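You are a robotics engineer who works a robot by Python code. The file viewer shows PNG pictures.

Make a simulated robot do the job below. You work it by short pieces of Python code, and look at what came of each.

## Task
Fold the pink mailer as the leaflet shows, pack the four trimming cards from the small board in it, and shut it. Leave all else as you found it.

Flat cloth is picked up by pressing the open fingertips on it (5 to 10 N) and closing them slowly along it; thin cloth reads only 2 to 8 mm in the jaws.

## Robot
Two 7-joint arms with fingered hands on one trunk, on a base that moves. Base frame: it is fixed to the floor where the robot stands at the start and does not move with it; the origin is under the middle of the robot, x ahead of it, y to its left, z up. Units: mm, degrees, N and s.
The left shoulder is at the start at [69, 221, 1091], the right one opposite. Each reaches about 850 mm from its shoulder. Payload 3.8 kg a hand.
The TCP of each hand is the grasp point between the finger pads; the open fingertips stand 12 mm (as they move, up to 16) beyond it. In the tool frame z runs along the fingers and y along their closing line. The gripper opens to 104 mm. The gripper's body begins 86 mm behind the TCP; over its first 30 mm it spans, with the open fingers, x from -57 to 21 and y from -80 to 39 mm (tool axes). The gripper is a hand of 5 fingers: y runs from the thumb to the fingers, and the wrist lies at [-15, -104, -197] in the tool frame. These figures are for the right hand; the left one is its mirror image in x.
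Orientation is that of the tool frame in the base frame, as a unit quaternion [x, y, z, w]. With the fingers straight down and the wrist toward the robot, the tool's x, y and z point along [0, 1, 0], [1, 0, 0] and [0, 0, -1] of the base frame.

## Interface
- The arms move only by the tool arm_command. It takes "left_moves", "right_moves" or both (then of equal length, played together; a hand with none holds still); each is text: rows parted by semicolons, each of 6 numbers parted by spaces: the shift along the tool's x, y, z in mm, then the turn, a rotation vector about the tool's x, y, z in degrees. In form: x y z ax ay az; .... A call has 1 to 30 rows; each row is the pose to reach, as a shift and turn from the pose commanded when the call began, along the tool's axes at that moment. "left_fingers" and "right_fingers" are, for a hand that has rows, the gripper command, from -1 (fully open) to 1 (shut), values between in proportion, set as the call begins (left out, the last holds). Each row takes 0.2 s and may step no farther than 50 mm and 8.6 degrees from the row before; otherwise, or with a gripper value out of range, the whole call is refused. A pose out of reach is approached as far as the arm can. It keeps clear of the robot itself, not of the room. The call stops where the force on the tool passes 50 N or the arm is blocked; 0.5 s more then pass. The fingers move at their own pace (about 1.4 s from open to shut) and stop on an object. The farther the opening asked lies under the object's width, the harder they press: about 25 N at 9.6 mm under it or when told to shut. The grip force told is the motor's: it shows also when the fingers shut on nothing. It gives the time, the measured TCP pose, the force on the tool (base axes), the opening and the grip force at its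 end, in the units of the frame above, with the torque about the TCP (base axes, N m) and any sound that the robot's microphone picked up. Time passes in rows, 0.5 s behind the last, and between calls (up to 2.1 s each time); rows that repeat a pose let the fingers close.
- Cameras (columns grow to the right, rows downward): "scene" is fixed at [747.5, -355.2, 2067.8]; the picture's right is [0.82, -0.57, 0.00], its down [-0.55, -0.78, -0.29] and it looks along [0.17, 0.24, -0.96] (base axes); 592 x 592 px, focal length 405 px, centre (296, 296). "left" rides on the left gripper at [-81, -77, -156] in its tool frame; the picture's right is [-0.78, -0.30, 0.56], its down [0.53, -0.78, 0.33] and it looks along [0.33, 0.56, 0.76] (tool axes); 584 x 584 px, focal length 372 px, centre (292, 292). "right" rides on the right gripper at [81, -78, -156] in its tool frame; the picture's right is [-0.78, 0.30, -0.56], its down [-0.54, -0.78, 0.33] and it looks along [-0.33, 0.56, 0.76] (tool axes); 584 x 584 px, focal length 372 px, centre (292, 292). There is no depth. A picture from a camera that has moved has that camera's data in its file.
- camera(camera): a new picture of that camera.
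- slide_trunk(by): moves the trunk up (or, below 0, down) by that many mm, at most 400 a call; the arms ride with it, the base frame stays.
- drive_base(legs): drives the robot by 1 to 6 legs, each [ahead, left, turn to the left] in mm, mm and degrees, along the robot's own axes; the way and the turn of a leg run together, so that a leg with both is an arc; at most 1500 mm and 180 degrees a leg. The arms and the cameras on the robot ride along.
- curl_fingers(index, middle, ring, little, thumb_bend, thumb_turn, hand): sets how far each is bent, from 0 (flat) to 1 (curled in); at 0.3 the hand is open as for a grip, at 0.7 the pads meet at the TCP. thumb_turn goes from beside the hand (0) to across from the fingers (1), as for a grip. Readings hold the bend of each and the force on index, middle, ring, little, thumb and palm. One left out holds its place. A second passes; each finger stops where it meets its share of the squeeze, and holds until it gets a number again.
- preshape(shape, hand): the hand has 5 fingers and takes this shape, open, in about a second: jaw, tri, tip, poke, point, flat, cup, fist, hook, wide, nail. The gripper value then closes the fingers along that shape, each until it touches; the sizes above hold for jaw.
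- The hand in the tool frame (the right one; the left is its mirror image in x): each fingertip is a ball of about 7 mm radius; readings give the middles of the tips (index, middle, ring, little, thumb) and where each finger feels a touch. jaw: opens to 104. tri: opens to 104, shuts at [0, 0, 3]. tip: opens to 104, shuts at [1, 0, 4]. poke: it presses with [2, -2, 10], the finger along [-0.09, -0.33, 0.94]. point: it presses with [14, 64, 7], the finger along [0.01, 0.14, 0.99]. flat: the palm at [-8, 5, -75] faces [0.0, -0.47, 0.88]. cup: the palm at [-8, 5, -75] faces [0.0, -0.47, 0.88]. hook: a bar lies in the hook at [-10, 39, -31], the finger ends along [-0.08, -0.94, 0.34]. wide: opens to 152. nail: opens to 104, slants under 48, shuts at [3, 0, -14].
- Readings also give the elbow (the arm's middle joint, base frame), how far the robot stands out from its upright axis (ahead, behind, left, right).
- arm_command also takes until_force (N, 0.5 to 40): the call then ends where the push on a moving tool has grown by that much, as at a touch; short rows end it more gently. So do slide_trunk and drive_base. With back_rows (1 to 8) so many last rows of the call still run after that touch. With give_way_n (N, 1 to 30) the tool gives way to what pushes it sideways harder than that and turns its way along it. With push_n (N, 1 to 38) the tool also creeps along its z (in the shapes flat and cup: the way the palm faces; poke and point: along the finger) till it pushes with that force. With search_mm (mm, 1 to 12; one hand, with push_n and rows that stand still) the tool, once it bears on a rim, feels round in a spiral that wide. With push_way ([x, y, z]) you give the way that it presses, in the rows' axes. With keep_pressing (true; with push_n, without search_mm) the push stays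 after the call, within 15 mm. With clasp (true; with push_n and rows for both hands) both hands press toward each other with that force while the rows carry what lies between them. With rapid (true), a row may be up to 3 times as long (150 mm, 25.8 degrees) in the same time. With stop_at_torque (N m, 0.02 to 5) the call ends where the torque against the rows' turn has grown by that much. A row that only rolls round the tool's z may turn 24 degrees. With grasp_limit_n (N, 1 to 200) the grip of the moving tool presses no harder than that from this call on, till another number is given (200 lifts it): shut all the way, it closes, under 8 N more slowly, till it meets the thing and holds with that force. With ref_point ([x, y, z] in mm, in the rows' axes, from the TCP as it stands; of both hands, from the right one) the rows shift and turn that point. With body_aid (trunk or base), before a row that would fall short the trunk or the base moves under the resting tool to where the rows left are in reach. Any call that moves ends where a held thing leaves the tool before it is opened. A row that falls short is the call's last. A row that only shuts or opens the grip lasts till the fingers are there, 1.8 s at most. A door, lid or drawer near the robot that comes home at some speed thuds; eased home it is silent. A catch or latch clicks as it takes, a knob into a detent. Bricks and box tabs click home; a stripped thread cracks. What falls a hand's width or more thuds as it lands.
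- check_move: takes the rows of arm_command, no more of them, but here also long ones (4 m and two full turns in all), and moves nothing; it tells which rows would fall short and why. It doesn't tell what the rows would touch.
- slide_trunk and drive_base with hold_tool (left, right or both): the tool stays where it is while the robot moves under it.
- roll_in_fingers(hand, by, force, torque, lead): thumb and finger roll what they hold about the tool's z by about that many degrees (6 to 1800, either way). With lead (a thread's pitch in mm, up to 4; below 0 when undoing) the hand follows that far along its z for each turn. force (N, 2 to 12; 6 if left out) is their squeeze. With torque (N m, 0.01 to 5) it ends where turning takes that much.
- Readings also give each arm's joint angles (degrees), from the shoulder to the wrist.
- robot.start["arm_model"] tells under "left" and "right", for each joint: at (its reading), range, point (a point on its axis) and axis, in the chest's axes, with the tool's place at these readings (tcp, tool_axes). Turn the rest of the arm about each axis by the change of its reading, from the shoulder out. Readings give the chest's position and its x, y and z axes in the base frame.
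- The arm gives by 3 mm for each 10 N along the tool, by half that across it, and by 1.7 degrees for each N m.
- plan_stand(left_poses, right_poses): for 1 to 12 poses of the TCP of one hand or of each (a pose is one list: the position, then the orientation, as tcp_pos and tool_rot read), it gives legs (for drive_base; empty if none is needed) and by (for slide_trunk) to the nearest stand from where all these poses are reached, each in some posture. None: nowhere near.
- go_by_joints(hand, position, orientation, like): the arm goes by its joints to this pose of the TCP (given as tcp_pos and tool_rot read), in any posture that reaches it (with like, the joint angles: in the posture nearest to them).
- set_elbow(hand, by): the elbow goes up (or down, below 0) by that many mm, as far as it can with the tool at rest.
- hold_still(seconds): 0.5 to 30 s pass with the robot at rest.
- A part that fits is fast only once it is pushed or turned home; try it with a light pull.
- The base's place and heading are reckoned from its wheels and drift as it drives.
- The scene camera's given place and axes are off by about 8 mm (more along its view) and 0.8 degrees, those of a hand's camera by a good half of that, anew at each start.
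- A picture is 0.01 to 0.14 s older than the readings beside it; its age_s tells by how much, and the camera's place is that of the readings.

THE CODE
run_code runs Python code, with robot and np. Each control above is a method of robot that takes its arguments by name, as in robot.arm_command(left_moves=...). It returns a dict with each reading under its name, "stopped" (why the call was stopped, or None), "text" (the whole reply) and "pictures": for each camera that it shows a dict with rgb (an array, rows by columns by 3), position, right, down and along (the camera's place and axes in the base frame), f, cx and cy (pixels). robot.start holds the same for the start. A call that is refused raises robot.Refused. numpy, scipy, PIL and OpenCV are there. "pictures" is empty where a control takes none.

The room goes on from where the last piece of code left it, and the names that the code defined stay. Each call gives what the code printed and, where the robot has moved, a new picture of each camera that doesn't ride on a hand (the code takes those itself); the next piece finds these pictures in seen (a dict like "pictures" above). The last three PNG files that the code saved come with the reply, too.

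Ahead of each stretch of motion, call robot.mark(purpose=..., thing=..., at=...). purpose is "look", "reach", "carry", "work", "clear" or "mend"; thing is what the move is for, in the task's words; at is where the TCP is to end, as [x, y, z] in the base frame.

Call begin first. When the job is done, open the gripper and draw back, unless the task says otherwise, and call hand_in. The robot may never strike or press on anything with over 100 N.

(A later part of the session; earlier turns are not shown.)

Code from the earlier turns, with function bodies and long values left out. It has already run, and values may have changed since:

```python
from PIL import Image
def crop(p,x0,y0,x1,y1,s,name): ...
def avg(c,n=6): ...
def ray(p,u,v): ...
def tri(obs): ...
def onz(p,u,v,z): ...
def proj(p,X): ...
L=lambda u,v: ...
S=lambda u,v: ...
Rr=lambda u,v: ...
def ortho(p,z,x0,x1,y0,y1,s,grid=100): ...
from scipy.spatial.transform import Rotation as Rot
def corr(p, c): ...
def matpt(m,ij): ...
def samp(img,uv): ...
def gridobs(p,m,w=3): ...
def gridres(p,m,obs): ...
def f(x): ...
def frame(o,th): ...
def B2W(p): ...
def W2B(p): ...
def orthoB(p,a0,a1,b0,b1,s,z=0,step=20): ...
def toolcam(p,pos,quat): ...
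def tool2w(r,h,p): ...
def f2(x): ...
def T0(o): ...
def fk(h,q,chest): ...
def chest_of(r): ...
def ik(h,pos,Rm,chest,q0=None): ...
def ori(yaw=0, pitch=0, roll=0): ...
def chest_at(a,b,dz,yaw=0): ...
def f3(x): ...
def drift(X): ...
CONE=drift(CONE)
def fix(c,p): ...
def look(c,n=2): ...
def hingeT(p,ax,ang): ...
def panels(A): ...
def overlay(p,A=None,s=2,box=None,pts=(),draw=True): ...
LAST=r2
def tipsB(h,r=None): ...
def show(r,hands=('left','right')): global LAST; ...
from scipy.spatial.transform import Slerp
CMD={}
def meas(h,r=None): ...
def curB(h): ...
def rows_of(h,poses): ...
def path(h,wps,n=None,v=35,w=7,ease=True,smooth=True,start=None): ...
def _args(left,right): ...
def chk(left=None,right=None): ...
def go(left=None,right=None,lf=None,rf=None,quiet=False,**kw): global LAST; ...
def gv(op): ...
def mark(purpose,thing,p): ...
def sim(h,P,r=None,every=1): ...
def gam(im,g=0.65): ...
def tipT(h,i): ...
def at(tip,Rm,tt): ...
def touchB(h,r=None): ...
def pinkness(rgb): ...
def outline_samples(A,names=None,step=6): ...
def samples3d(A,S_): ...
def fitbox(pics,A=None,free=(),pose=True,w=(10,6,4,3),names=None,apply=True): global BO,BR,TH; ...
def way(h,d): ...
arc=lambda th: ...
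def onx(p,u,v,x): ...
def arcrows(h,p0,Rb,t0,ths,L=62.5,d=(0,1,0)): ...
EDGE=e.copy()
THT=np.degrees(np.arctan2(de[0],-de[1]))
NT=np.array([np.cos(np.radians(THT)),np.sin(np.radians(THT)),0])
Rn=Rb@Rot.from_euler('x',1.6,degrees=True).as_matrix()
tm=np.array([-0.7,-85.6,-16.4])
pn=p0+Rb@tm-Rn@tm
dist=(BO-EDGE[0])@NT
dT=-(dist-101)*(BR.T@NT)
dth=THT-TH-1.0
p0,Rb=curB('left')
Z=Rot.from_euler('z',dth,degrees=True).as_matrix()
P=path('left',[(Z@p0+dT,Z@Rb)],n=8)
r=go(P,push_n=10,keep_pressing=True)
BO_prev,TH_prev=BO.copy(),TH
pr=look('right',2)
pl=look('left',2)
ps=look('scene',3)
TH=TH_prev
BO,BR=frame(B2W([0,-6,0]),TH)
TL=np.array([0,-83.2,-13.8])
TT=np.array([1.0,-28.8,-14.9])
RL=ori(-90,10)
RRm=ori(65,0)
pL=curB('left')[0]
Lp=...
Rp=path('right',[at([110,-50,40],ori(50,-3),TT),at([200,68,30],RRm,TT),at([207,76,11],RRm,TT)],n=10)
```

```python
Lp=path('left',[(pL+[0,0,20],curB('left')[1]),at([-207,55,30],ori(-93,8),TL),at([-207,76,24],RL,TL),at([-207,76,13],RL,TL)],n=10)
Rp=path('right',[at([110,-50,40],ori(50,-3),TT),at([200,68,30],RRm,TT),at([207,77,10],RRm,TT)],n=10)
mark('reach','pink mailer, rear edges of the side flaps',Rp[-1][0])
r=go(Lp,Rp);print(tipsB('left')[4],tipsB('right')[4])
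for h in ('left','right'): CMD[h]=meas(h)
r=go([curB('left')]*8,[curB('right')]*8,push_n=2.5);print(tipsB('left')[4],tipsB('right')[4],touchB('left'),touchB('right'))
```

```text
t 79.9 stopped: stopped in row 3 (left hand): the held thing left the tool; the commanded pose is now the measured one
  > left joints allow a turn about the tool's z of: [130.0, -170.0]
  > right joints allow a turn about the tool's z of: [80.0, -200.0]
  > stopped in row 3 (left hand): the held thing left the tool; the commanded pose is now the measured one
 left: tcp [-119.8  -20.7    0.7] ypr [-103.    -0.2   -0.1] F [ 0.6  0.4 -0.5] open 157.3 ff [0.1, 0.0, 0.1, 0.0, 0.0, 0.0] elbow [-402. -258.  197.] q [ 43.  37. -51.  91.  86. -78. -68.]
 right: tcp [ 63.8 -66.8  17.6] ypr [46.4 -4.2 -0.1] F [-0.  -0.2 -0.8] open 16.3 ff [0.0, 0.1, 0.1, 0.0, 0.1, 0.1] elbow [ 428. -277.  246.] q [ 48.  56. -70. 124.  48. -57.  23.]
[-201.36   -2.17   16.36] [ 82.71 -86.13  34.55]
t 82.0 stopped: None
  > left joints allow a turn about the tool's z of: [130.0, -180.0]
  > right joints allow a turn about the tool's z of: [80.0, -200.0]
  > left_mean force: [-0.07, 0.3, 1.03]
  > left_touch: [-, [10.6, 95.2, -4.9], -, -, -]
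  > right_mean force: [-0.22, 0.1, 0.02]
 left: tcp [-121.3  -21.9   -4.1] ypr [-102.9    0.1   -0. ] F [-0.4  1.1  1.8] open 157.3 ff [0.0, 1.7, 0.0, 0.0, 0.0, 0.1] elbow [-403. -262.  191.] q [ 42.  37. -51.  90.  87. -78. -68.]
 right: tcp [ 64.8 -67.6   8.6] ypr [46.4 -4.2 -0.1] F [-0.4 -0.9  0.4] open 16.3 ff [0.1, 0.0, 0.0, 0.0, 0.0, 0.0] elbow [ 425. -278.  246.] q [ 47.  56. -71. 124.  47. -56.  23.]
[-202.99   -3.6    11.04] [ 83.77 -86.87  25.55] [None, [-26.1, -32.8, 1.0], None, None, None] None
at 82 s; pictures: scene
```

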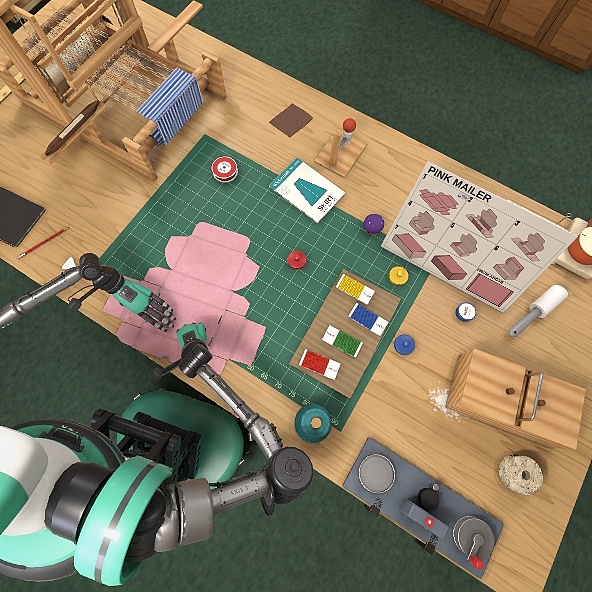

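```python
_go=go
def go(left=None,right=None,ok=False,**kw):
    r=_go(left,right,**kw)
    if r['stopped'] and not ok and 'until_force' not in kw: raise RuntimeError('stopped: '+r['stopped'])
    return r
TL=tipT('left',4);pL=curB('left')[0]
Lp=path('left',[(pL+[0,4,12],curB('left')[1]),at([-207,55,24],ori(-93,8),TL),at([-207,76,18],RL,TL),at([-207,76,8],RL,TL)],n=9)
Rp=path('right',[at([130,-30,36],ori(52,-3),TT),at([200,68,28],RRm,TT),at([207,77,10],RRm,TT)],n=9)
r=go(Lp,Rp);print(tipsB('left')[4],tipsB('right')[4])
r=go([curB('left')]*7,[curB('right')]*7,push_n=2.5);print(tipsB('left')[4],tipsB('right')[4],touchB('left'),touchB('right'))
```

```text
t 84.5 stopped: None
  > left joints allow a turn about the tool's z of: [50.0, -190.0]
  > right joints allow a turn about the tool's z of: [210.0, -70.0]
 left: tcp [-121.9   76.1    6.2] ypr [-90.1   9.8   0.1] F [-1.1  0.3 -0.7] open 157.3 ff [0.0, 0.0, 0.0, 0.1, 0.0, 0.1] elbow [-357. -225.  200.] q [ 49.  27. -44.  66.  92. -75. -75.]
 right: tcp [180.7  91.2  -3.8] ypr [65.2 -0.  -0.2] F [ 0.2 -0.2 -0.2] open 16.3 ff [0.0, 0.0, 0.0, 0.1, 0.0, 0.1] elbow [ 399. -243.  250.] q [ 54.  49. -63.  78.  94. -55. -49.]
[-207.02   75.93    7.09] [205.92  78.5   11.11]
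t 86.0 stopped: None
  > left joints allow a turn about the tool's z of: [50.0, -190.0]
  > right joints allow a turn about the tool's z of: [210.0, -60.0]
  > left_mean force: [-0.1, 0.14, 0.85]
  > left_touch: [-, -, -, -, [-0.1, -86.1, -8.8]]
  > right_mean force: [0.11, -0.37, 0.58]
  > right_touch: [-, -, -, -, [-0.8, -25.2, -6.3]]
 left: tcp [-121.9   76.1    2.9] ypr [-90.2   9.5   0. ] F [ 0.6 -0.8  2.5] open 157.8 ff [0.0, 0.0, 0.0, 0.1, 2.0, 0.0] elbow [-359. -222.  199.] q [ 49.  27. -45.  65.  91. -75. -75.]
 right: tcp [181.6  90.8  -9.3] ypr [65.1 -0.  -0.3] F [ 1.1 -1.   4.1] open 16.1 ff [0.0, 0.0, 0.0, 0.0, 4.7, 0.1] elbow [ 399. -243.  245.] q [ 54.  48. -63.  78.  94. -54. -50.]
[-206.93   76.04    4.16] [206.73  78.08   5.61] [None, None, None, None, [-208.2, 76.3, -2.6]] [None, None, None, None, [204.8, 80.9, -3.0]]
at 86 s; pictures: scene
```

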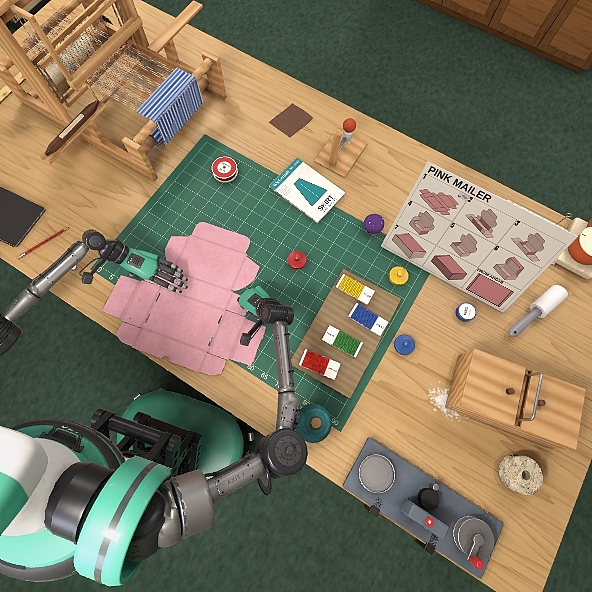

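```python
pL,RLb=curB('left');pR,RRb=curB('right')
Lp=path('left',[(pL+[2,-76,0.2],RLb)],n=12);Rp=path('right',[(pR+[2,-58,0.7],RRb)],n=12)
mark('work','pink mailer, to the table edge',Rp[-1][0])
r=go(Lp,Rp,push_n=1.5);print(tipsB('left')[4],tipsB('right')[4],touchB('left'),touchB('right'))
tl_,tr_=tipsB('left')[4]-[0,5,0],tipsB('right')[4]-[0,4.5,0]
BO_prev,TH_prev=BO.copy(),TH
dth=np.degrees(np.arctan2(tr_[1]-tl_[1],414));TH=TH+dth;BO,BR=frame(B2W([3,(tl_[1]+tr_[1])/2-62.3,0]),TH)
pr=look('right',2);pl=look('left',2);ps=look('scene',3)
x=fitbox([ps],w=(3,3,3,3,3,3));x=fitbox([pl,pr,ps],w=(8,6,4,3));print((BO-EDGE[0])@NT,TH,W2B(EDGE))
Image.fromarray(np.hstack([gam(overlay(pl,s=1.3)),gam(overlay(pr,s=1.3))])).save('z.png')
Image.fromarray(overlay(ps,s=4,box=(80,210,300,410))).save('s.png')
```

```text
t 88.9 stopped: None
  > left joints allow a turn about the tool's z of: [130.0, -160.0]
  > right joints allow a turn about the tool's z of: [140.0, -140.0]
  > left_touch: [-, -, -, -, [-1.3, -85.2, -9.4]]
  > right_touch: [-, -, -, -, [1.5, -29.9, -7.6]]
 left: tcp [-118.3    0.7    2.7] ypr [-90.2   9.7   0.1] F [-0.1  0.6  1.3] open 157.7 ff [0.1, 0.0, 0.0, 0.0, 1.3, 0.1] elbow [-403. -276.  185.] q [ 37.  38. -43.  89.  90. -71. -66.]
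 right: tcp [183.8  32.6 -10. ] ypr [65.2 -0.  -0.2] F [-0.1  0.2  1.5] open 16.1 ff [0.0, 0.0, 0.0, 0.1, 1.5, 0.1] elbow [ 439. -285.  259.] q [ 48.  58. -62.  94.  92. -50. -43.]
[-203.89    1.57    3.77] [208.98  19.93   4.91] [None, None, None, None, [-203.9, -0.3, -2.3]] [None, None, None, None, [210.3, 18.7, -2.4]]
fit [ 2.5 -2.6  0.3] {} n [242] med 0.6
fit [-0.9  1.5  0.2] {} n [146, 79, 246] med 1.08
95.00495577835495 37.98463898898187 [[-308.4   -13.16   -2.6 ]
 [ 395.31 -208.08   -2.6 ]]
at 89 s; pictures: scene, z.png, s.png
```

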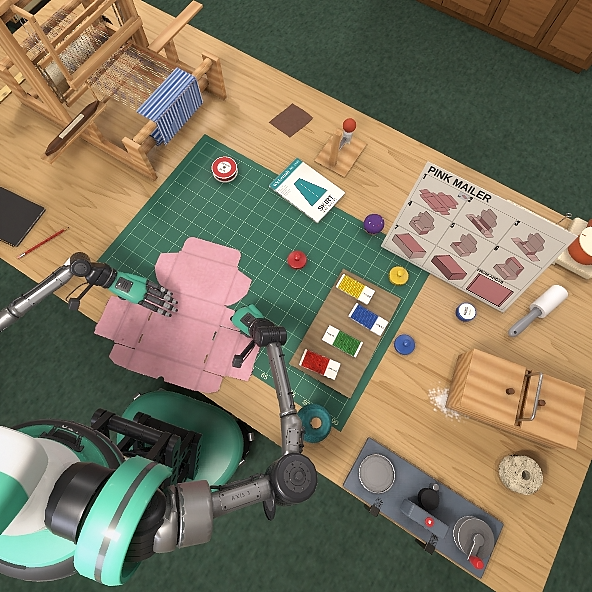

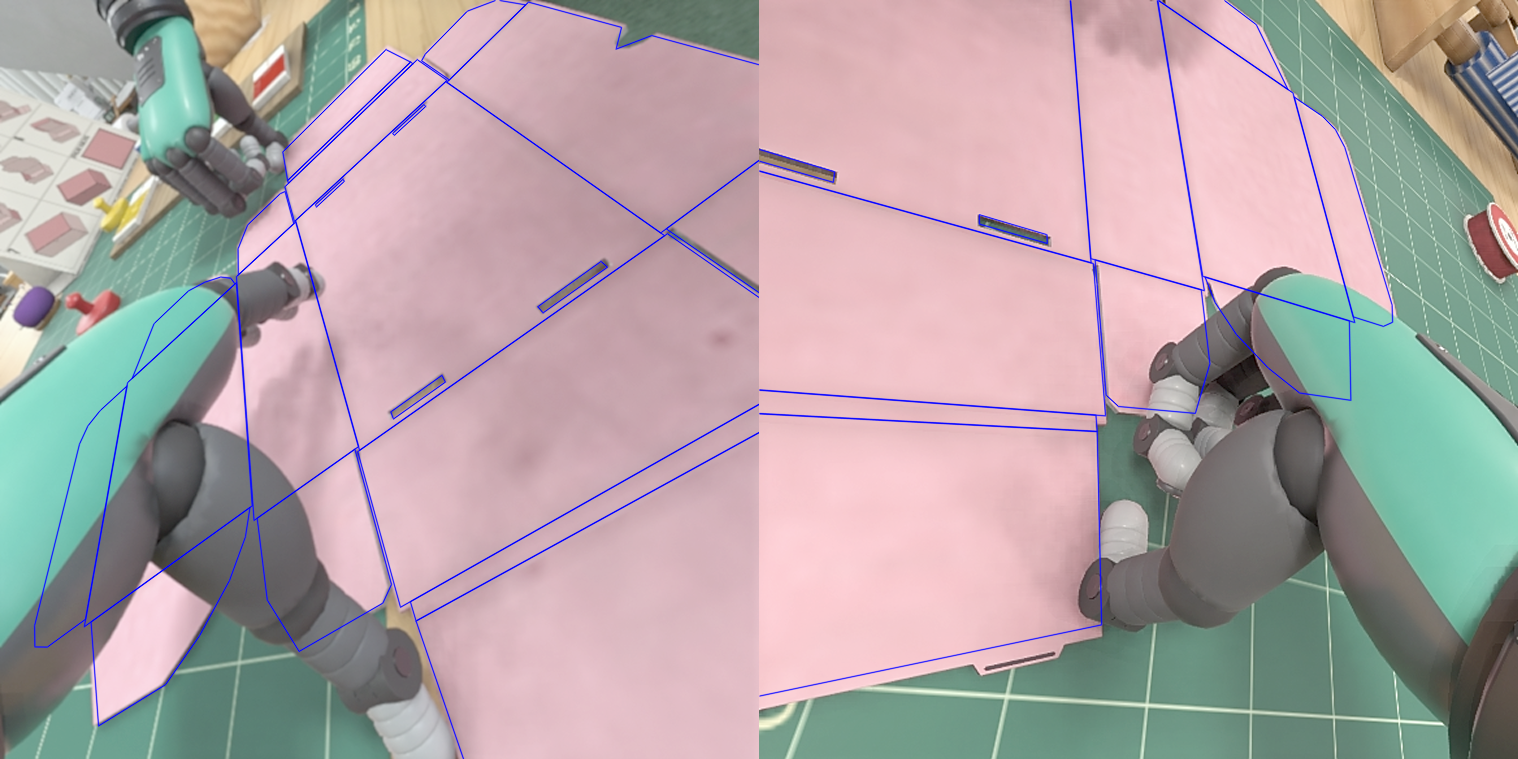

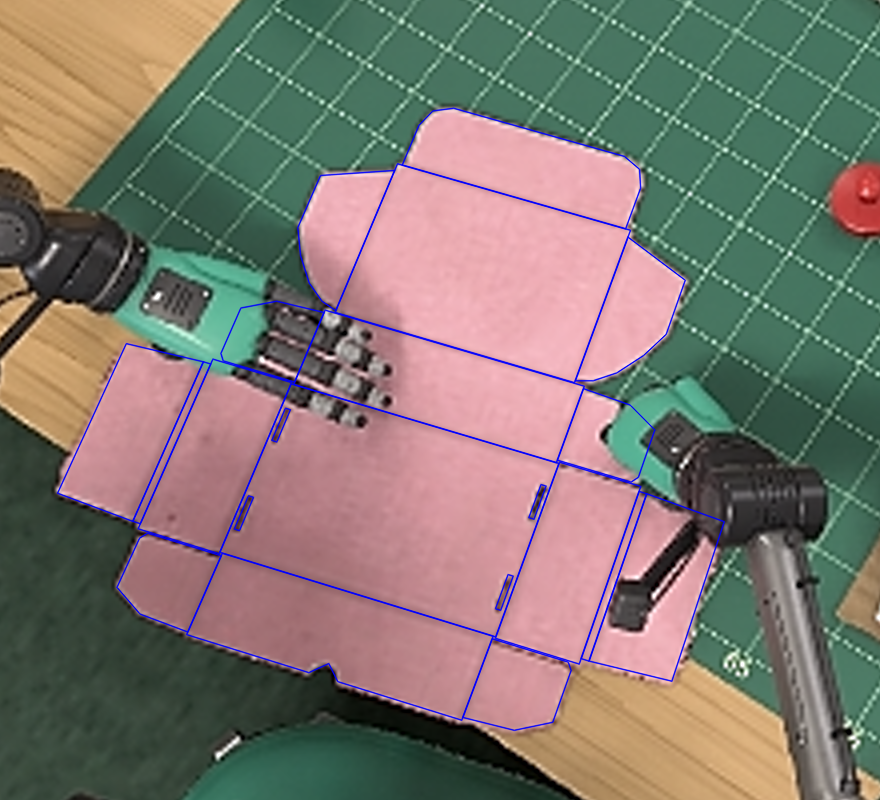

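```python
for h in ('left','right'): CMD[h]=meas(h)
def bedge(a):
    e=W2B(EDGE);return e[0][1]+(a-e[0][0])*(e[1][1]-e[0][1])/(e[1][0]-e[0][0])
print(bedge(30),bedge(-232),W2B(fk('right',LAST['right_joint angles'],chest_of(LAST))[2][1]),W2B(CONE))
pL,RLb=curB('left');pR,RRb=curB('right')
RF=ori(45,28)
Lp=path('left',[(pL+[0,0,14],RLb),([-130,14,8],ori(-90,4)),([-130,12,-3],ori(-90,1))],n=16)
Rp=path('right',[(pR+[-3,-3,20],RRb),at([110,-70,40],ori(55,15),TT),at([50,-150,22],ori(48,25),TT),at([36,-149,-10],RF,TT),at([30,-122,-13],RF,TT)],n=16)
sim('right',Rp,every=3);t=chk(Lp,Rp)
```

```text
-106.8924862457432 -34.318162273392105 [ 178.09 -373.33  370.46] [ 446.46 -120.46  155.5 ]
1 [181.  78.   9.] 0.0 [ 49.  60. -62.  97.  92. -51. -41.] elbow [ 422. -250.  264.] d 458
4 [158.  48.  24.] 0.0 [ 45.  66. -61. 108.  91. -43. -35.] elbow [ 439. -277.  276.] d 415
7 [109. -18.  32.] 0.0 [ 38.  74. -63. 125.  76. -29. -16.] elbow [ 455. -313.  294.] d 339
10 [ 61. -87.  31.] 0.0 [ 14.  77. -54. 139.  29. -21.  23.] elbow [ 459. -349.  288.] d 273
13 [  24. -127.   17.] 0.0 [-16.  67. -39. 142.  -7. -21.  41.] elbow [ 438. -403.  237.] d 259
16 [  8. -98. -13.] 0.0 [-11.  57. -43. 133.  -9. -19.  38.] elbow [ 410. -403.  192.] d 302
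check: every row is in reach
left fingertips at the last pose, as now bent (base frame): [[601.0, 80.0, 896.0], [622.0, 87.0, 890.0], [634.0, 104.0, 896.0], [637.0, 124.0, 918.0], [503.0, 221.0, 894.0]]
right fingertips at the last pose, as now bent (base frame): [[543.0, -54.0, 902.0], [557.0, -48.0, 911.0], [571.0, -56.0, 916.0], [583.0, -62.0, 922.0], [546.0, -54.0, 871.0]]
at 89 s; pictures: scene
```

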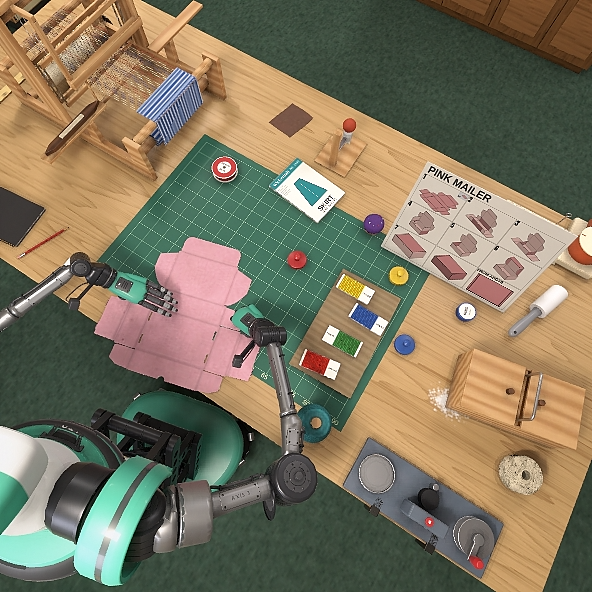

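```python
Lp=path('left',[(pL+[0,0,14],RLb),([-130,14,8],ori(-90,4)),([-130,12,-3],ori(-90,1))],n=14)
Rp=path('right',[(pR+[-3,-3,20],RRb),at([110,-70,40],ori(55,15),TT),at([52,-148,24],ori(48,25),TT),at([36,-148,-12],RF,TT)],n=14)
mark('reach','front wall of the pink mailer',Rp[-1][0])
r=go(Lp,Rp,rf=gv(42))
CMD['left']=meas('left')
r=go([curB('left')]*5,push_n=12,keep_pressing=True);print(touchB('left'),tipsB('right')[[0,4]],r['right_fingertips'])
pr=look('right',2);pl=look('left',2)
Image.fromarray(np.hstack([gam(overlay(pl,s=1.5)),gam(overlay(pr,s=1.5))])).save('z.png')
```

```text
t 92.8 stopped: None
  > left joints allow a turn about the tool's z of: [150.0, -160.0]
  > right joints allow a turn about the tool's z of: [70.0, -30.0]
 left: tcp [-130.7   12.    -2.4] ypr [-89.7   1.5   0.1] F [ 0.7 -1.1  0.5] open 157.7 ff [0.1, 0.0, 0.0, 0.0, 0.0, 0.0] elbow [-453. -225.  190.] q [ 32.  45. -45. 105.  80. -68. -50.]
 right: tcp [  13.6 -125.2  -10.4] ypr [45.1 27.8 -0. ] F [-0.1 -0.2 -0.4] open 41.3 ff [0.1, 0.1, 0.1, 0.0, 0.0, 0.0] elbow [ 422. -410.  212.] q [-14.  61. -44. 136. -23. -20.  52.]
t 94.3 stopped: None
  > left joints allow a turn about the tool's z of: [150.0, -160.0]
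  > left_mean force: [-1.21, 0.92, 9.07]
  > left_touch: [-, [11.3, 94.6, -4.9], -, -, [-1.1, -85.0, -9.8]]
  > right_mean force: [-0.04, -0.27, -0.14]
 left: tcp [-129.1   12.8   -6.6] ypr [-89.9   1.6   0.3] F [-2.9 -0.8 11.8] open 157.9 ff [0.1, 6.6, 0.0, 0.1, 4.6, 0.1] elbow [-449. -224.  185.] q [ 31.  45. -45. 104.  80. -67. -51.]
[None, [-34.6, 24.2, 0.9], None, None, [-214.3, 11.6, 0.9]] [[   0.23 -114.44   14.99]
 [  35.46 -149.46  -10.45]] [[1.0, 27.6, -14.1], [-9.8, -3.5, -47.1], [-23.4, -7.1, -55.1], [-35.8, -8.5, -62.0], [0.9, -28.2, -14.9]]
at 94 s; pictures: scene, z.png
```

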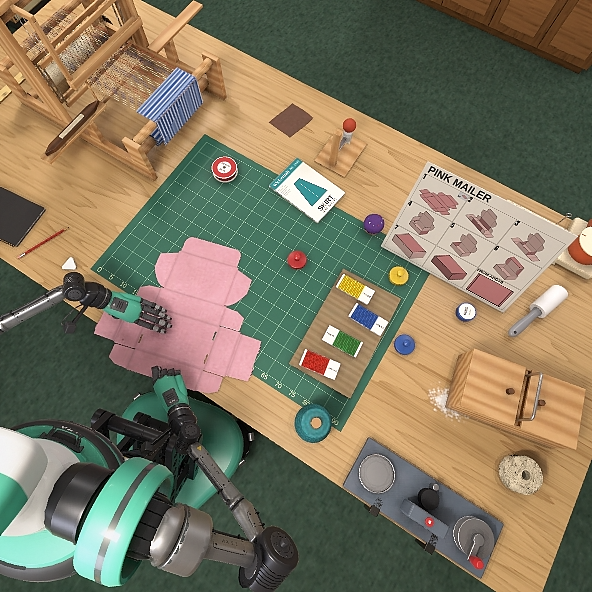

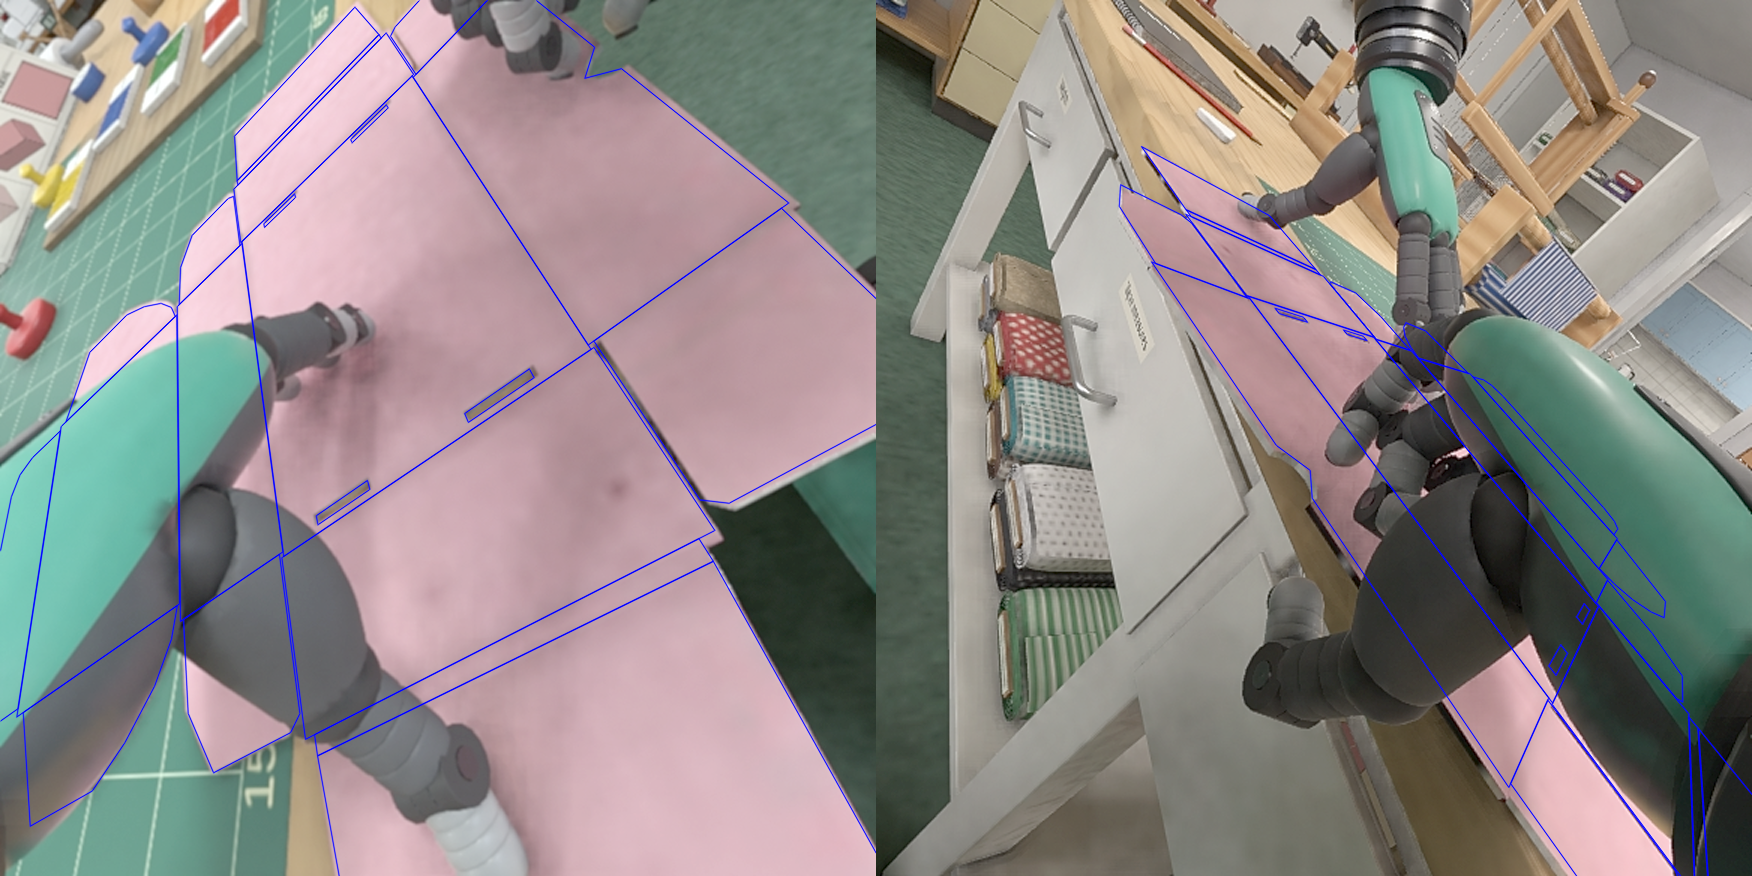

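```python
x=fitbox([pl,pr,look('scene')])
TT=tipT('right',4)
def fw(th,rho=53,a=30,d=9.3):
    t=np.radians(th);return np.array([a,-67-rho*np.cos(t)-d*np.sin(t),rho*np.sin(t)-d*np.cos(t)])
P=path('right',[at([32,-130,-13],RF,TT),at([30,-121,-12.5],RF,TT)],n=3,ease=False)+[at(fw(t),RF,TT) for t in (2,9,18,28,38,45,45,45,45)]
mark('work','front wall of the pink mailer',P[-1][0])
r=go(right=P);print(tipsB('right')[[4]],touchB('right'),np.array(r['right_mean force'])@BR)
pr=look('right',2);pl=look('left',2)
Image.fromarray(np.hstack([gam(overlay(q,dict(front=45),s=1.5)) for q in (pl,pr)])).save('z.png')
```

```text
fit [ 3.  -1.8 -0.2] {} n [180, 59, 233] med 0.79
t 96.8 stopped: None
  > right joints allow a turn about the tool's z of: [80.0, -30.0]
  > left_mean force: [0.17, 1.87, 14.99]
  > left_touch: [-, [12.1, 96.9, -5.7], -, -, [-0.5, -85.0, -11.0]]
  > right_mean force: [-0.63, -3.86, -4.15]
  > right_touch: [-, -, -, -, [0.3, -23.7, -19.1]]
 right: tcp [  7.3 -89.9  31.4] ypr [45.2 28.2  0.1] F [ 2.  -3.2 -3.8] open 42.4 ff [0.1, 0.0, 0.1, 0.0, 4.5, 0.1] elbow [ 429. -370.  223.] q [ -0.  64. -49. 140.  -9. -25.  47.]
[[  29.33 -112.84   30.95]] [None, None, None, None, [28.4, -111.2, 37.0]] [ 2.66 -2.86 -4.15]
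at 97 s; pictures: scene, z.png
```

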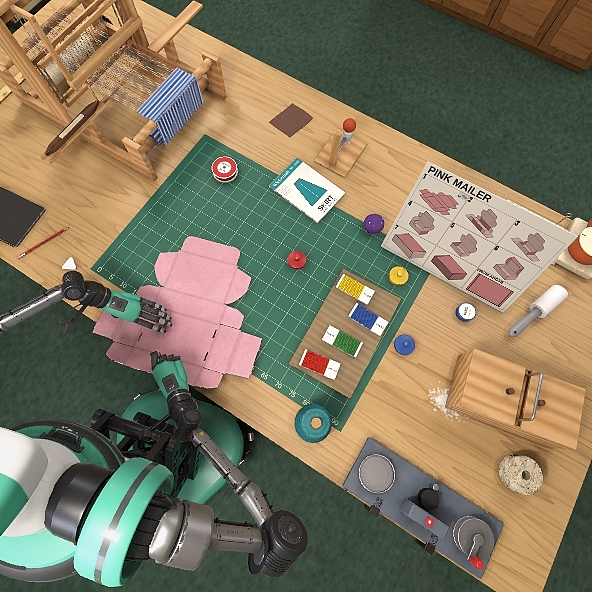

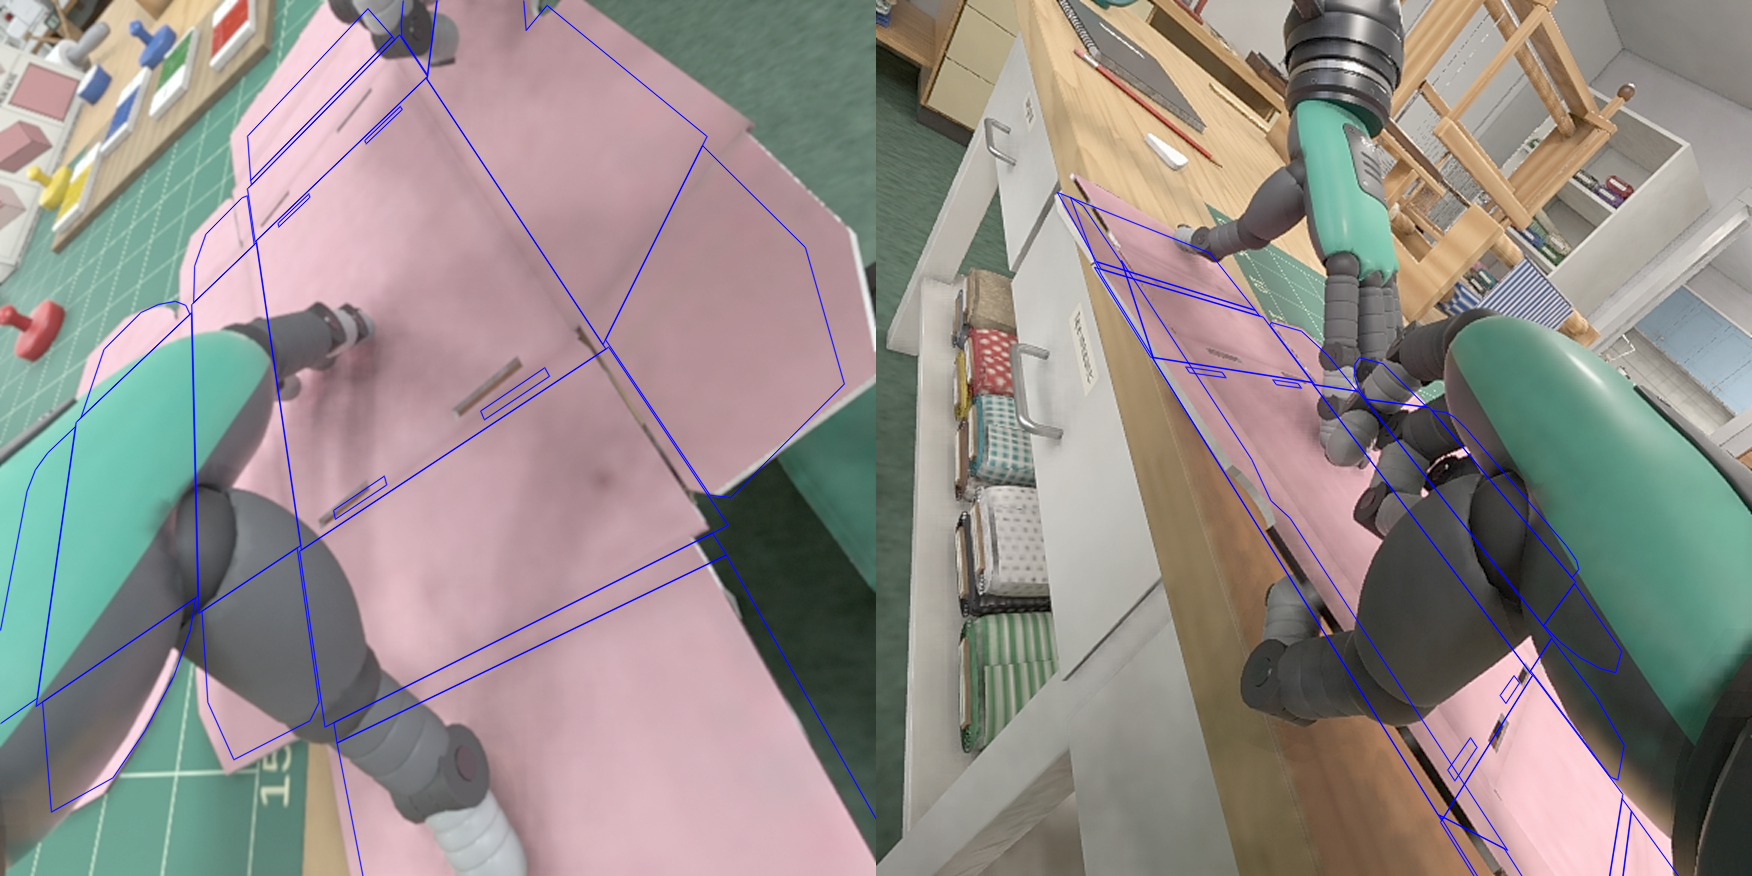

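```python
CMD['left']=meas('left');p0,Rb=curB('left');Rn=Rb@Rot.from_euler('x',2.5,degrees=True).as_matrix();tm=tipT('left',4);pn=p0+Rb@tm-Rn@tm
r=go(path('left',[(pn,Rn)],n=2,ease=False)+[(pn,Rn)]*2,push_n=24,keep_pressing=True);print(touchB('left'),np.array(r['right_mean force'])@BR)
P=[at(fw(t,52),RF,TT) for t in (50,58,68,78,86,90,90,90,90)]
r=go(right=P);print(tipsB('right')[[4]],touchB('right'),np.array(r['right_mean force'])@BR,touchB('left'))
pr=look('right',2);pl=look('left',2)
Image.fromarray(np.hstack([gam(overlay(q,dict(front=88),s=1.5)) for q in (pl,pr)])).save('z.png')
```

```text
t 98.0 stopped: None
  > left joints allow a turn about the tool's z of: [150.0, -160.0]
  > left_mean force: [-1.79, 4.82, 21.68]
  > left_touch: [-, [8.9, 97.2, -7.7], -, -, [-0.4, -85.6, -10.0]]
  > right_mean force: [0.94, -2.24, -5.84]
  > right_touch: [-, -, -, -, [0.3, -25.1, -18.2]]
 left: tcp [-132.8   15.9   -5. ] ypr [-88.8   1.    0.7] F [-3.2  2.1 21.4] open 157.8 ff [0.0, 15.2, 0.0, 0.1, 6.2, 0.0] elbow [-452. -225.  187.] q [ 31.  45. -45. 105.  79. -67. -50.]
[None, [-36.0, 26.7, 4.5], None, None, [-218.5, 13.6, 3.5]] [ 2.35 -0.63 -5.84]
t 99.8 stopped: None
  > right joints allow a turn about the tool's z of: [100.0, -30.0]
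  > left_mean force: [-0.25, 4.55, 23.2]
  > left_touch: [-, [8.8, 97.3, -6.5], -, -, [-1.4, -85.1, -10.3]]
  > right_mean force: [-2.16, -2.78, -2.35]
  > right_touch: [-, -, -, -, [0.2, -22.5, -8.5]]
 right: tcp [  6.1 -56.5  52.8] ypr [45.2 28.1 -0. ] F [ 0.4 -2.4 -1.3] open 42.5 ff [0.0, 0.1, 0.0, 0.0, 4.1, 0.0] elbow [ 431. -339.  222.] q [ 11.  64. -52. 138.   4. -27.  42.]
[[ 26.34 -82.14  53.73]] [None, None, None, None, [22.8, -73.5, 49.7]] [ 0.87 -3.41 -2.35] [None, [-34.8, 26.8, -0.6], None, None, [-217.0, 12.8, 0.1]]
at 100 s; pictures: scene, z.png
```

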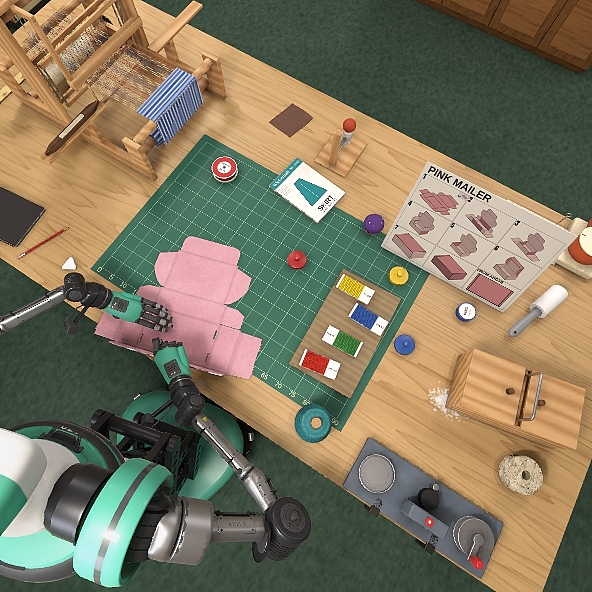

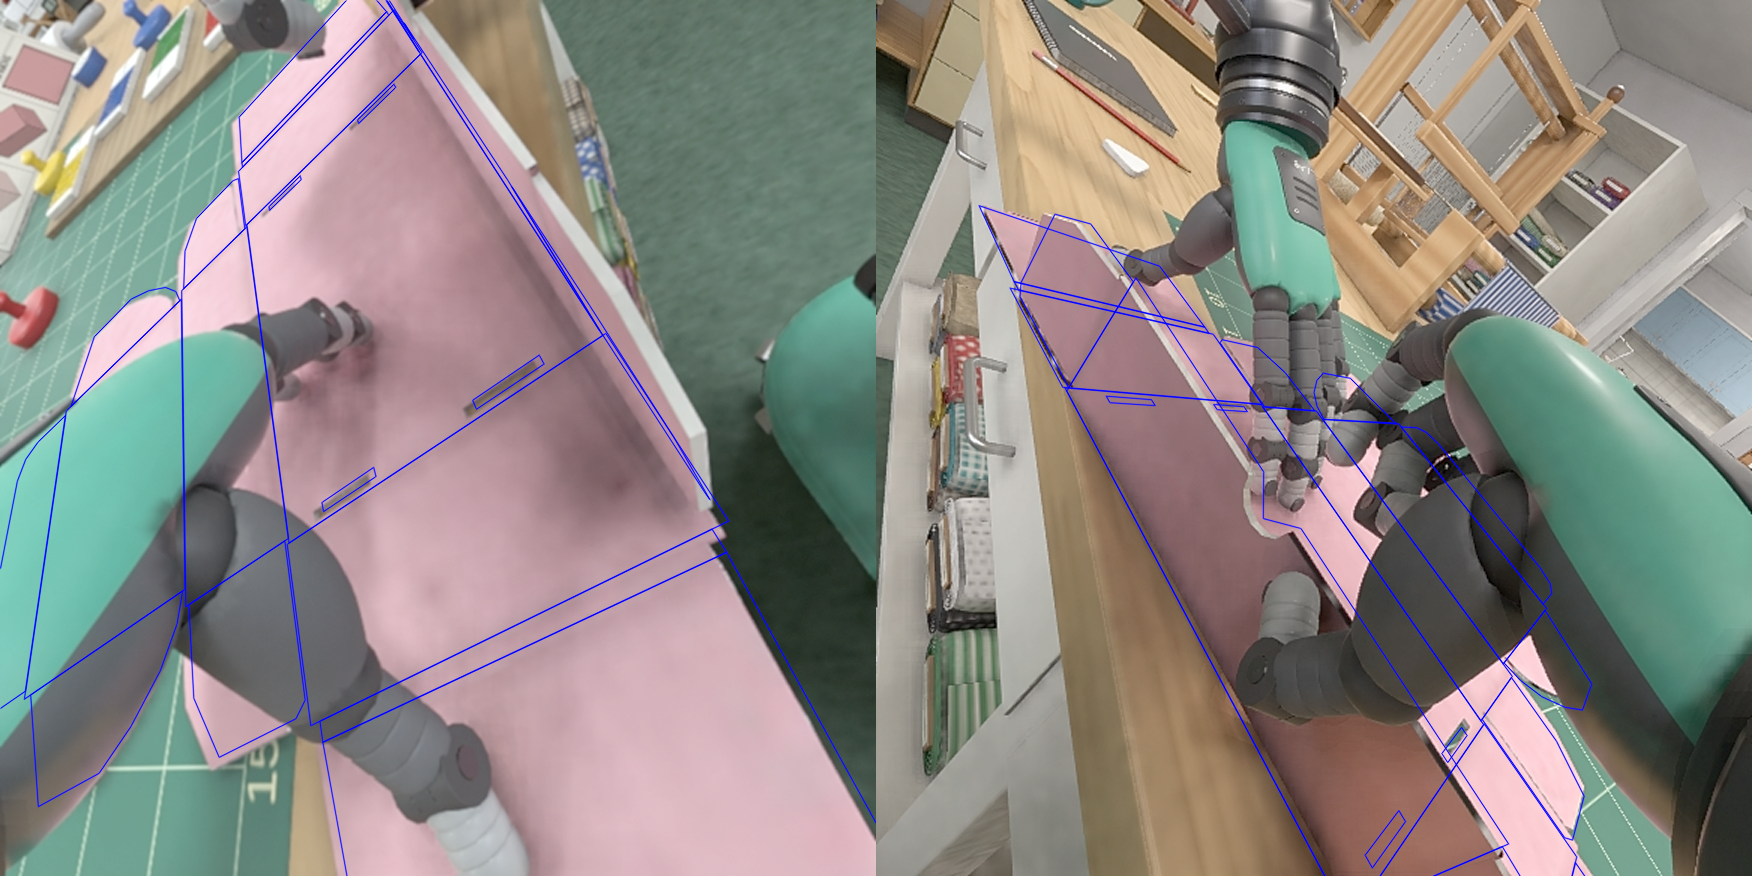

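```python
P=[at(fw(t,51),RF,TT) for t in (97,106,115,122,125,125,125)]
r=go(right=P);print(tipsB('right')[[4]],touchB('right'),np.array(r['right_mean force'])@BR,touchB('left'))
pl0=look('left',2);pr0=look('right',2)
x=fitbox([pl0,pr0],dict(front=116),free=('front',),apply=False,names=('front','efL','efR','sL','iL','sR','iR'))
P=[at(fw(t,50),RF,TT) for t in (115,100,85,72)]
r=go(right=P);print(tipsB('right')[[4]],touchB('right'))
pr=look('right',2);pl=look('left',2)
Image.fromarray(np.hstack([gam(overlay(pl0,dict(front=116),s=1.5,box=(200,0,584,500))),gam(overlay(pl,dict(front=90),s=1.5,box=(200,0,584,500))),gam(overlay(pr,dict(front=90),s=1.5,box=(50,84,500,584)))])).save('z.png')
```

```text
t 101.3 stopped: None
  > right joints allow a turn about the tool's z of: [100.0, -20.0]
  > left_mean force: [-0.16, 3.53, 23.63]
  > left_touch: [-, [9.4, 96.9, -6.8], -, -, [-0.5, -84.3, -11.5]]
  > right_mean force: [-3.48, -0.8, 1.84]
  > right_touch: [-, -, -, -, [-0.6, -24.3, -7.5]]
 right: tcp [  5.7 -25.8  50.8] ypr [45.2 28.1 -0. ] F [-1.8 -2.8  2.1] open 42.5 ff [0.0, 0.0, 0.0, 0.0, 3.6, 0.0] elbow [ 423. -321.  223.] q [ 18.  61. -55. 133.  11. -26.  38.]
[[ 26.51 -51.31  50.34]] [None, None, None, None, [23.8, -43.0, 46.0]] [-1.5  -3.24  1.84] [None, [-35.3, 27.3, -0.3], None, None, [-216.3, 13.6, 1.3]]
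fit [2.  3.7 0.7] {'front': 109.0} n [89, 63] med 0.72
t 103.2 stopped: None
  > right joints allow a turn about the tool's z of: [90.0, -30.0]
  > left_touch: [-, [8.4, 96.7, -7.6], -, -, [-1.3, -84.9, -11.2]]
  > right_touch: [-, -, -, -, [-0.6, -24.2, -15.6]]
 right: tcp [  6.3 -68.3  45. ] ypr [45.1 27.9 -0.1] F [ 0.9 -2.2 -0.1] open 42.5 ff [0.1, 0.1, 0.1, 0.0, 0.9, 0.0] elbow [ 428. -351.  222.] q [  6.  64. -50. 139.   0. -26.  43.]
[[ 25.94 -93.86  44.45]] [None, None, None, None, [27.0, -88.1, 47.4]]
at 103 s; pictures: scene, z.png
```

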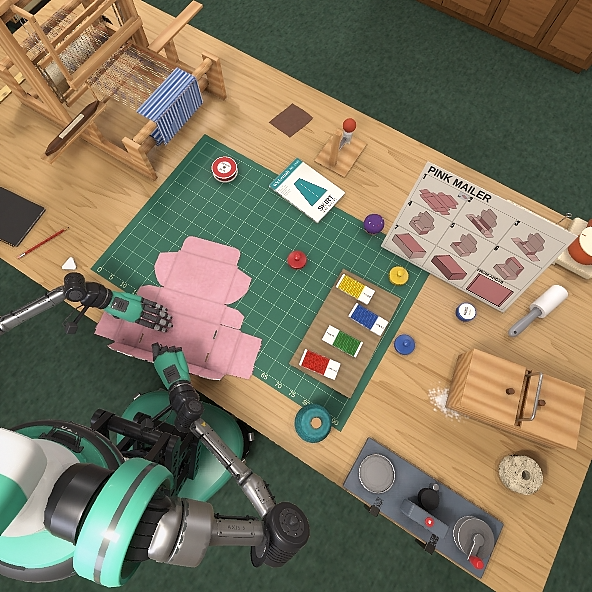

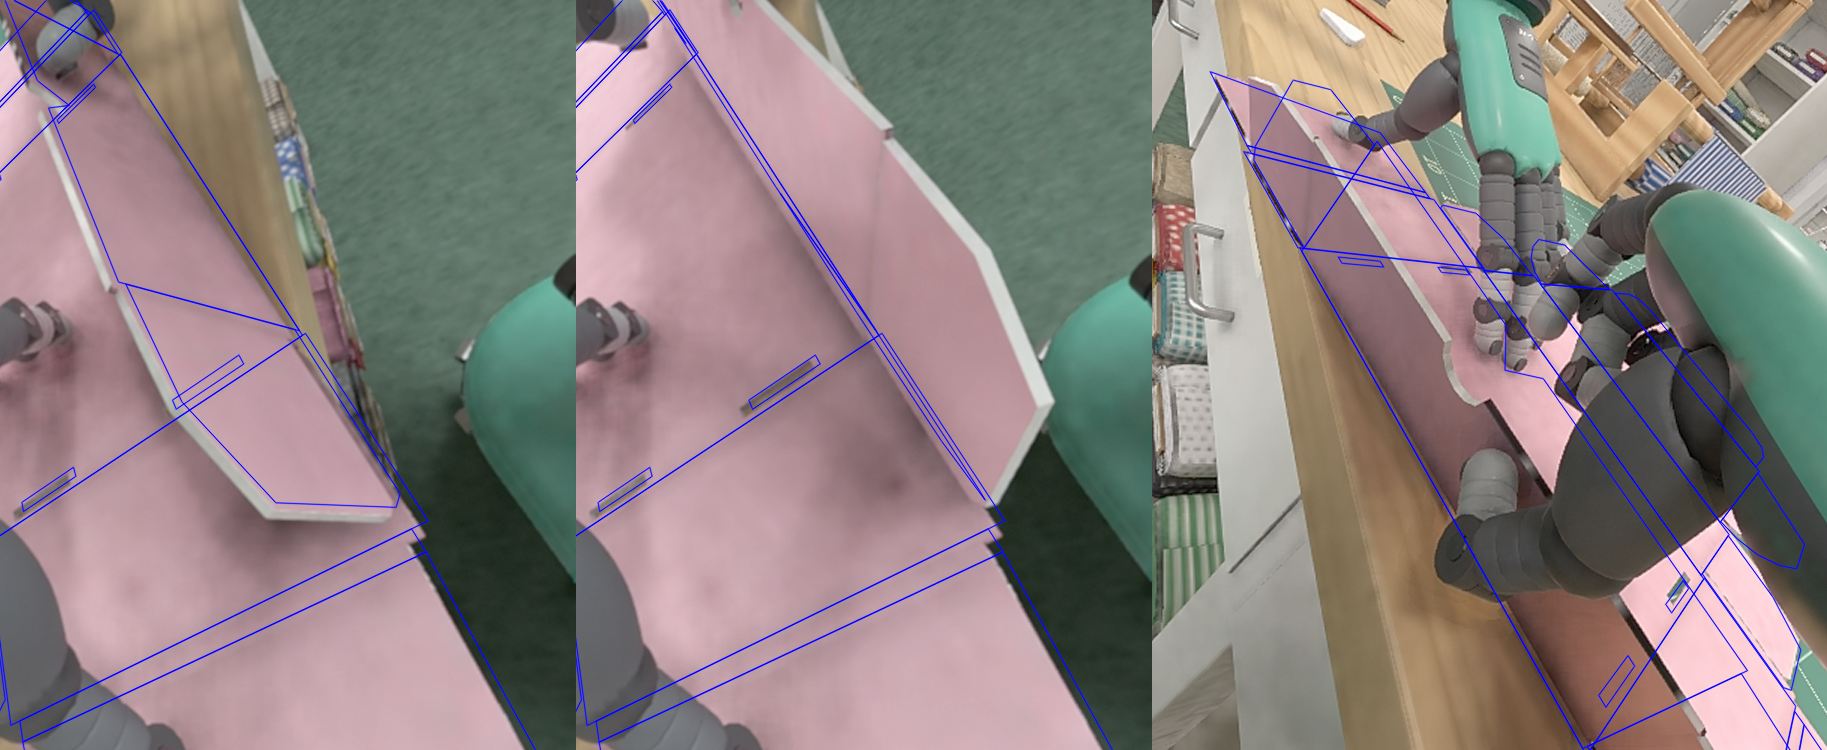

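```python
x=fitbox([pl,pr,look('scene')],dict(front=68),free=('front',))
RF2=ori(25,25)
def slerp(A,B,u): return Slerp([0,1],Rot.from_matrix([A,B]))([u]).as_matrix()[0]
ths=(82,96,110,124,137,148,155,158,158,158)
P=[at(fw(t,50,a=28+14*min(1,i/5)),slerp(RF,RF2,min(1,(i+1)/6)),TT) for i,t in enumerate(ths)]
mark('work','front wall of the pink mailer',P[-1][0])
r=go(right=P);print(tipsB('right')[[0,4]],touchB('right'),np.array(r['right_mean force'])@BR,touchB('left'))
pl0=look('left',1);pr0=look('right',1)
r=show(robot.hold_still(seconds=1.5),['right']);print(np.array(r['right_mean force'])@BR)
x=fitbox([pl0,pr0],dict(front=150),free=('front',),apply=False,pose=False,names=('front','efL','efR'))
Image.fromarray(np.hstack([gam(overlay(q,dict(front=150),s=1.5)) for q in (pl0,pr0)])).save('z.png')
```

```text
fit [-0.6  3.8  0.8] {'front': 63.0} n [150, 120, 245] med 0.9
t 105.7 stopped: None
  > right joints allow a turn about the tool's z of: [90.0, -50.0]
  > left_mean force: [2.11, 3.5, 23.31]
  > left_touch: [-, [11.2, 97.1, -8.2], -, -, [0.6, -84.6, -11.2]]
  > right_mean force: [-10.75, -7.06, 14.92]
  > right_touch: [-, -, -, -, [0.4, -22.8, -8.9]]
 right: tcp [26.1 -2.1 35. ] ypr [25.  25.   0.3] F [ -2.3 -12.2  15.1] open 41.6 ff [0.1, 0.0, 0.0, 0.0, 23.0, 0.0] elbow [ 382. -343.  172.] q [  9.  50. -48. 132.  -5. -44.  50.]
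[[ 17.21  14.79  59.43]
 [ 35.87 -32.82  36.14]] [None, None, None, None, [36.1, -24.4, 33.5]] [ -1.18 -12.81  14.92] [None, [-34.7, 26.2, 1.7], None, None, [-216.2, 12.9, 1.7]]
t 107.2 stopped: None
  > left_mean force: [2.66, 3.23, 23.25]
  > left_touch: [-, [10.8, 97.4, -7.4], -, -, [-0.2, -84.3, -11.3]]
  > right_mean force: [-12.83, -5.17, 14.81]
  > right_touch: [-, -, -, -, [-1.1, -23.7, -6.7]]
 right: tcp [26.  -0.8 34.6] ypr [24.9 24.9  0.5] F [ -5.7 -13.   14.8] open 41.6 ff [0.1, 0.1, 0.0, 0.0, 21.9, 0.0] elbow [ 384. -343.  172.] q [  9.  50. -48. 132.  -5. -44.  50.]
[ -3.95 -13.26  14.81]
fit [ 0.  0. -0.] {'front': 176.0} n [34, 1] med 1.91
at 107 s; pictures: scene, z.png
```

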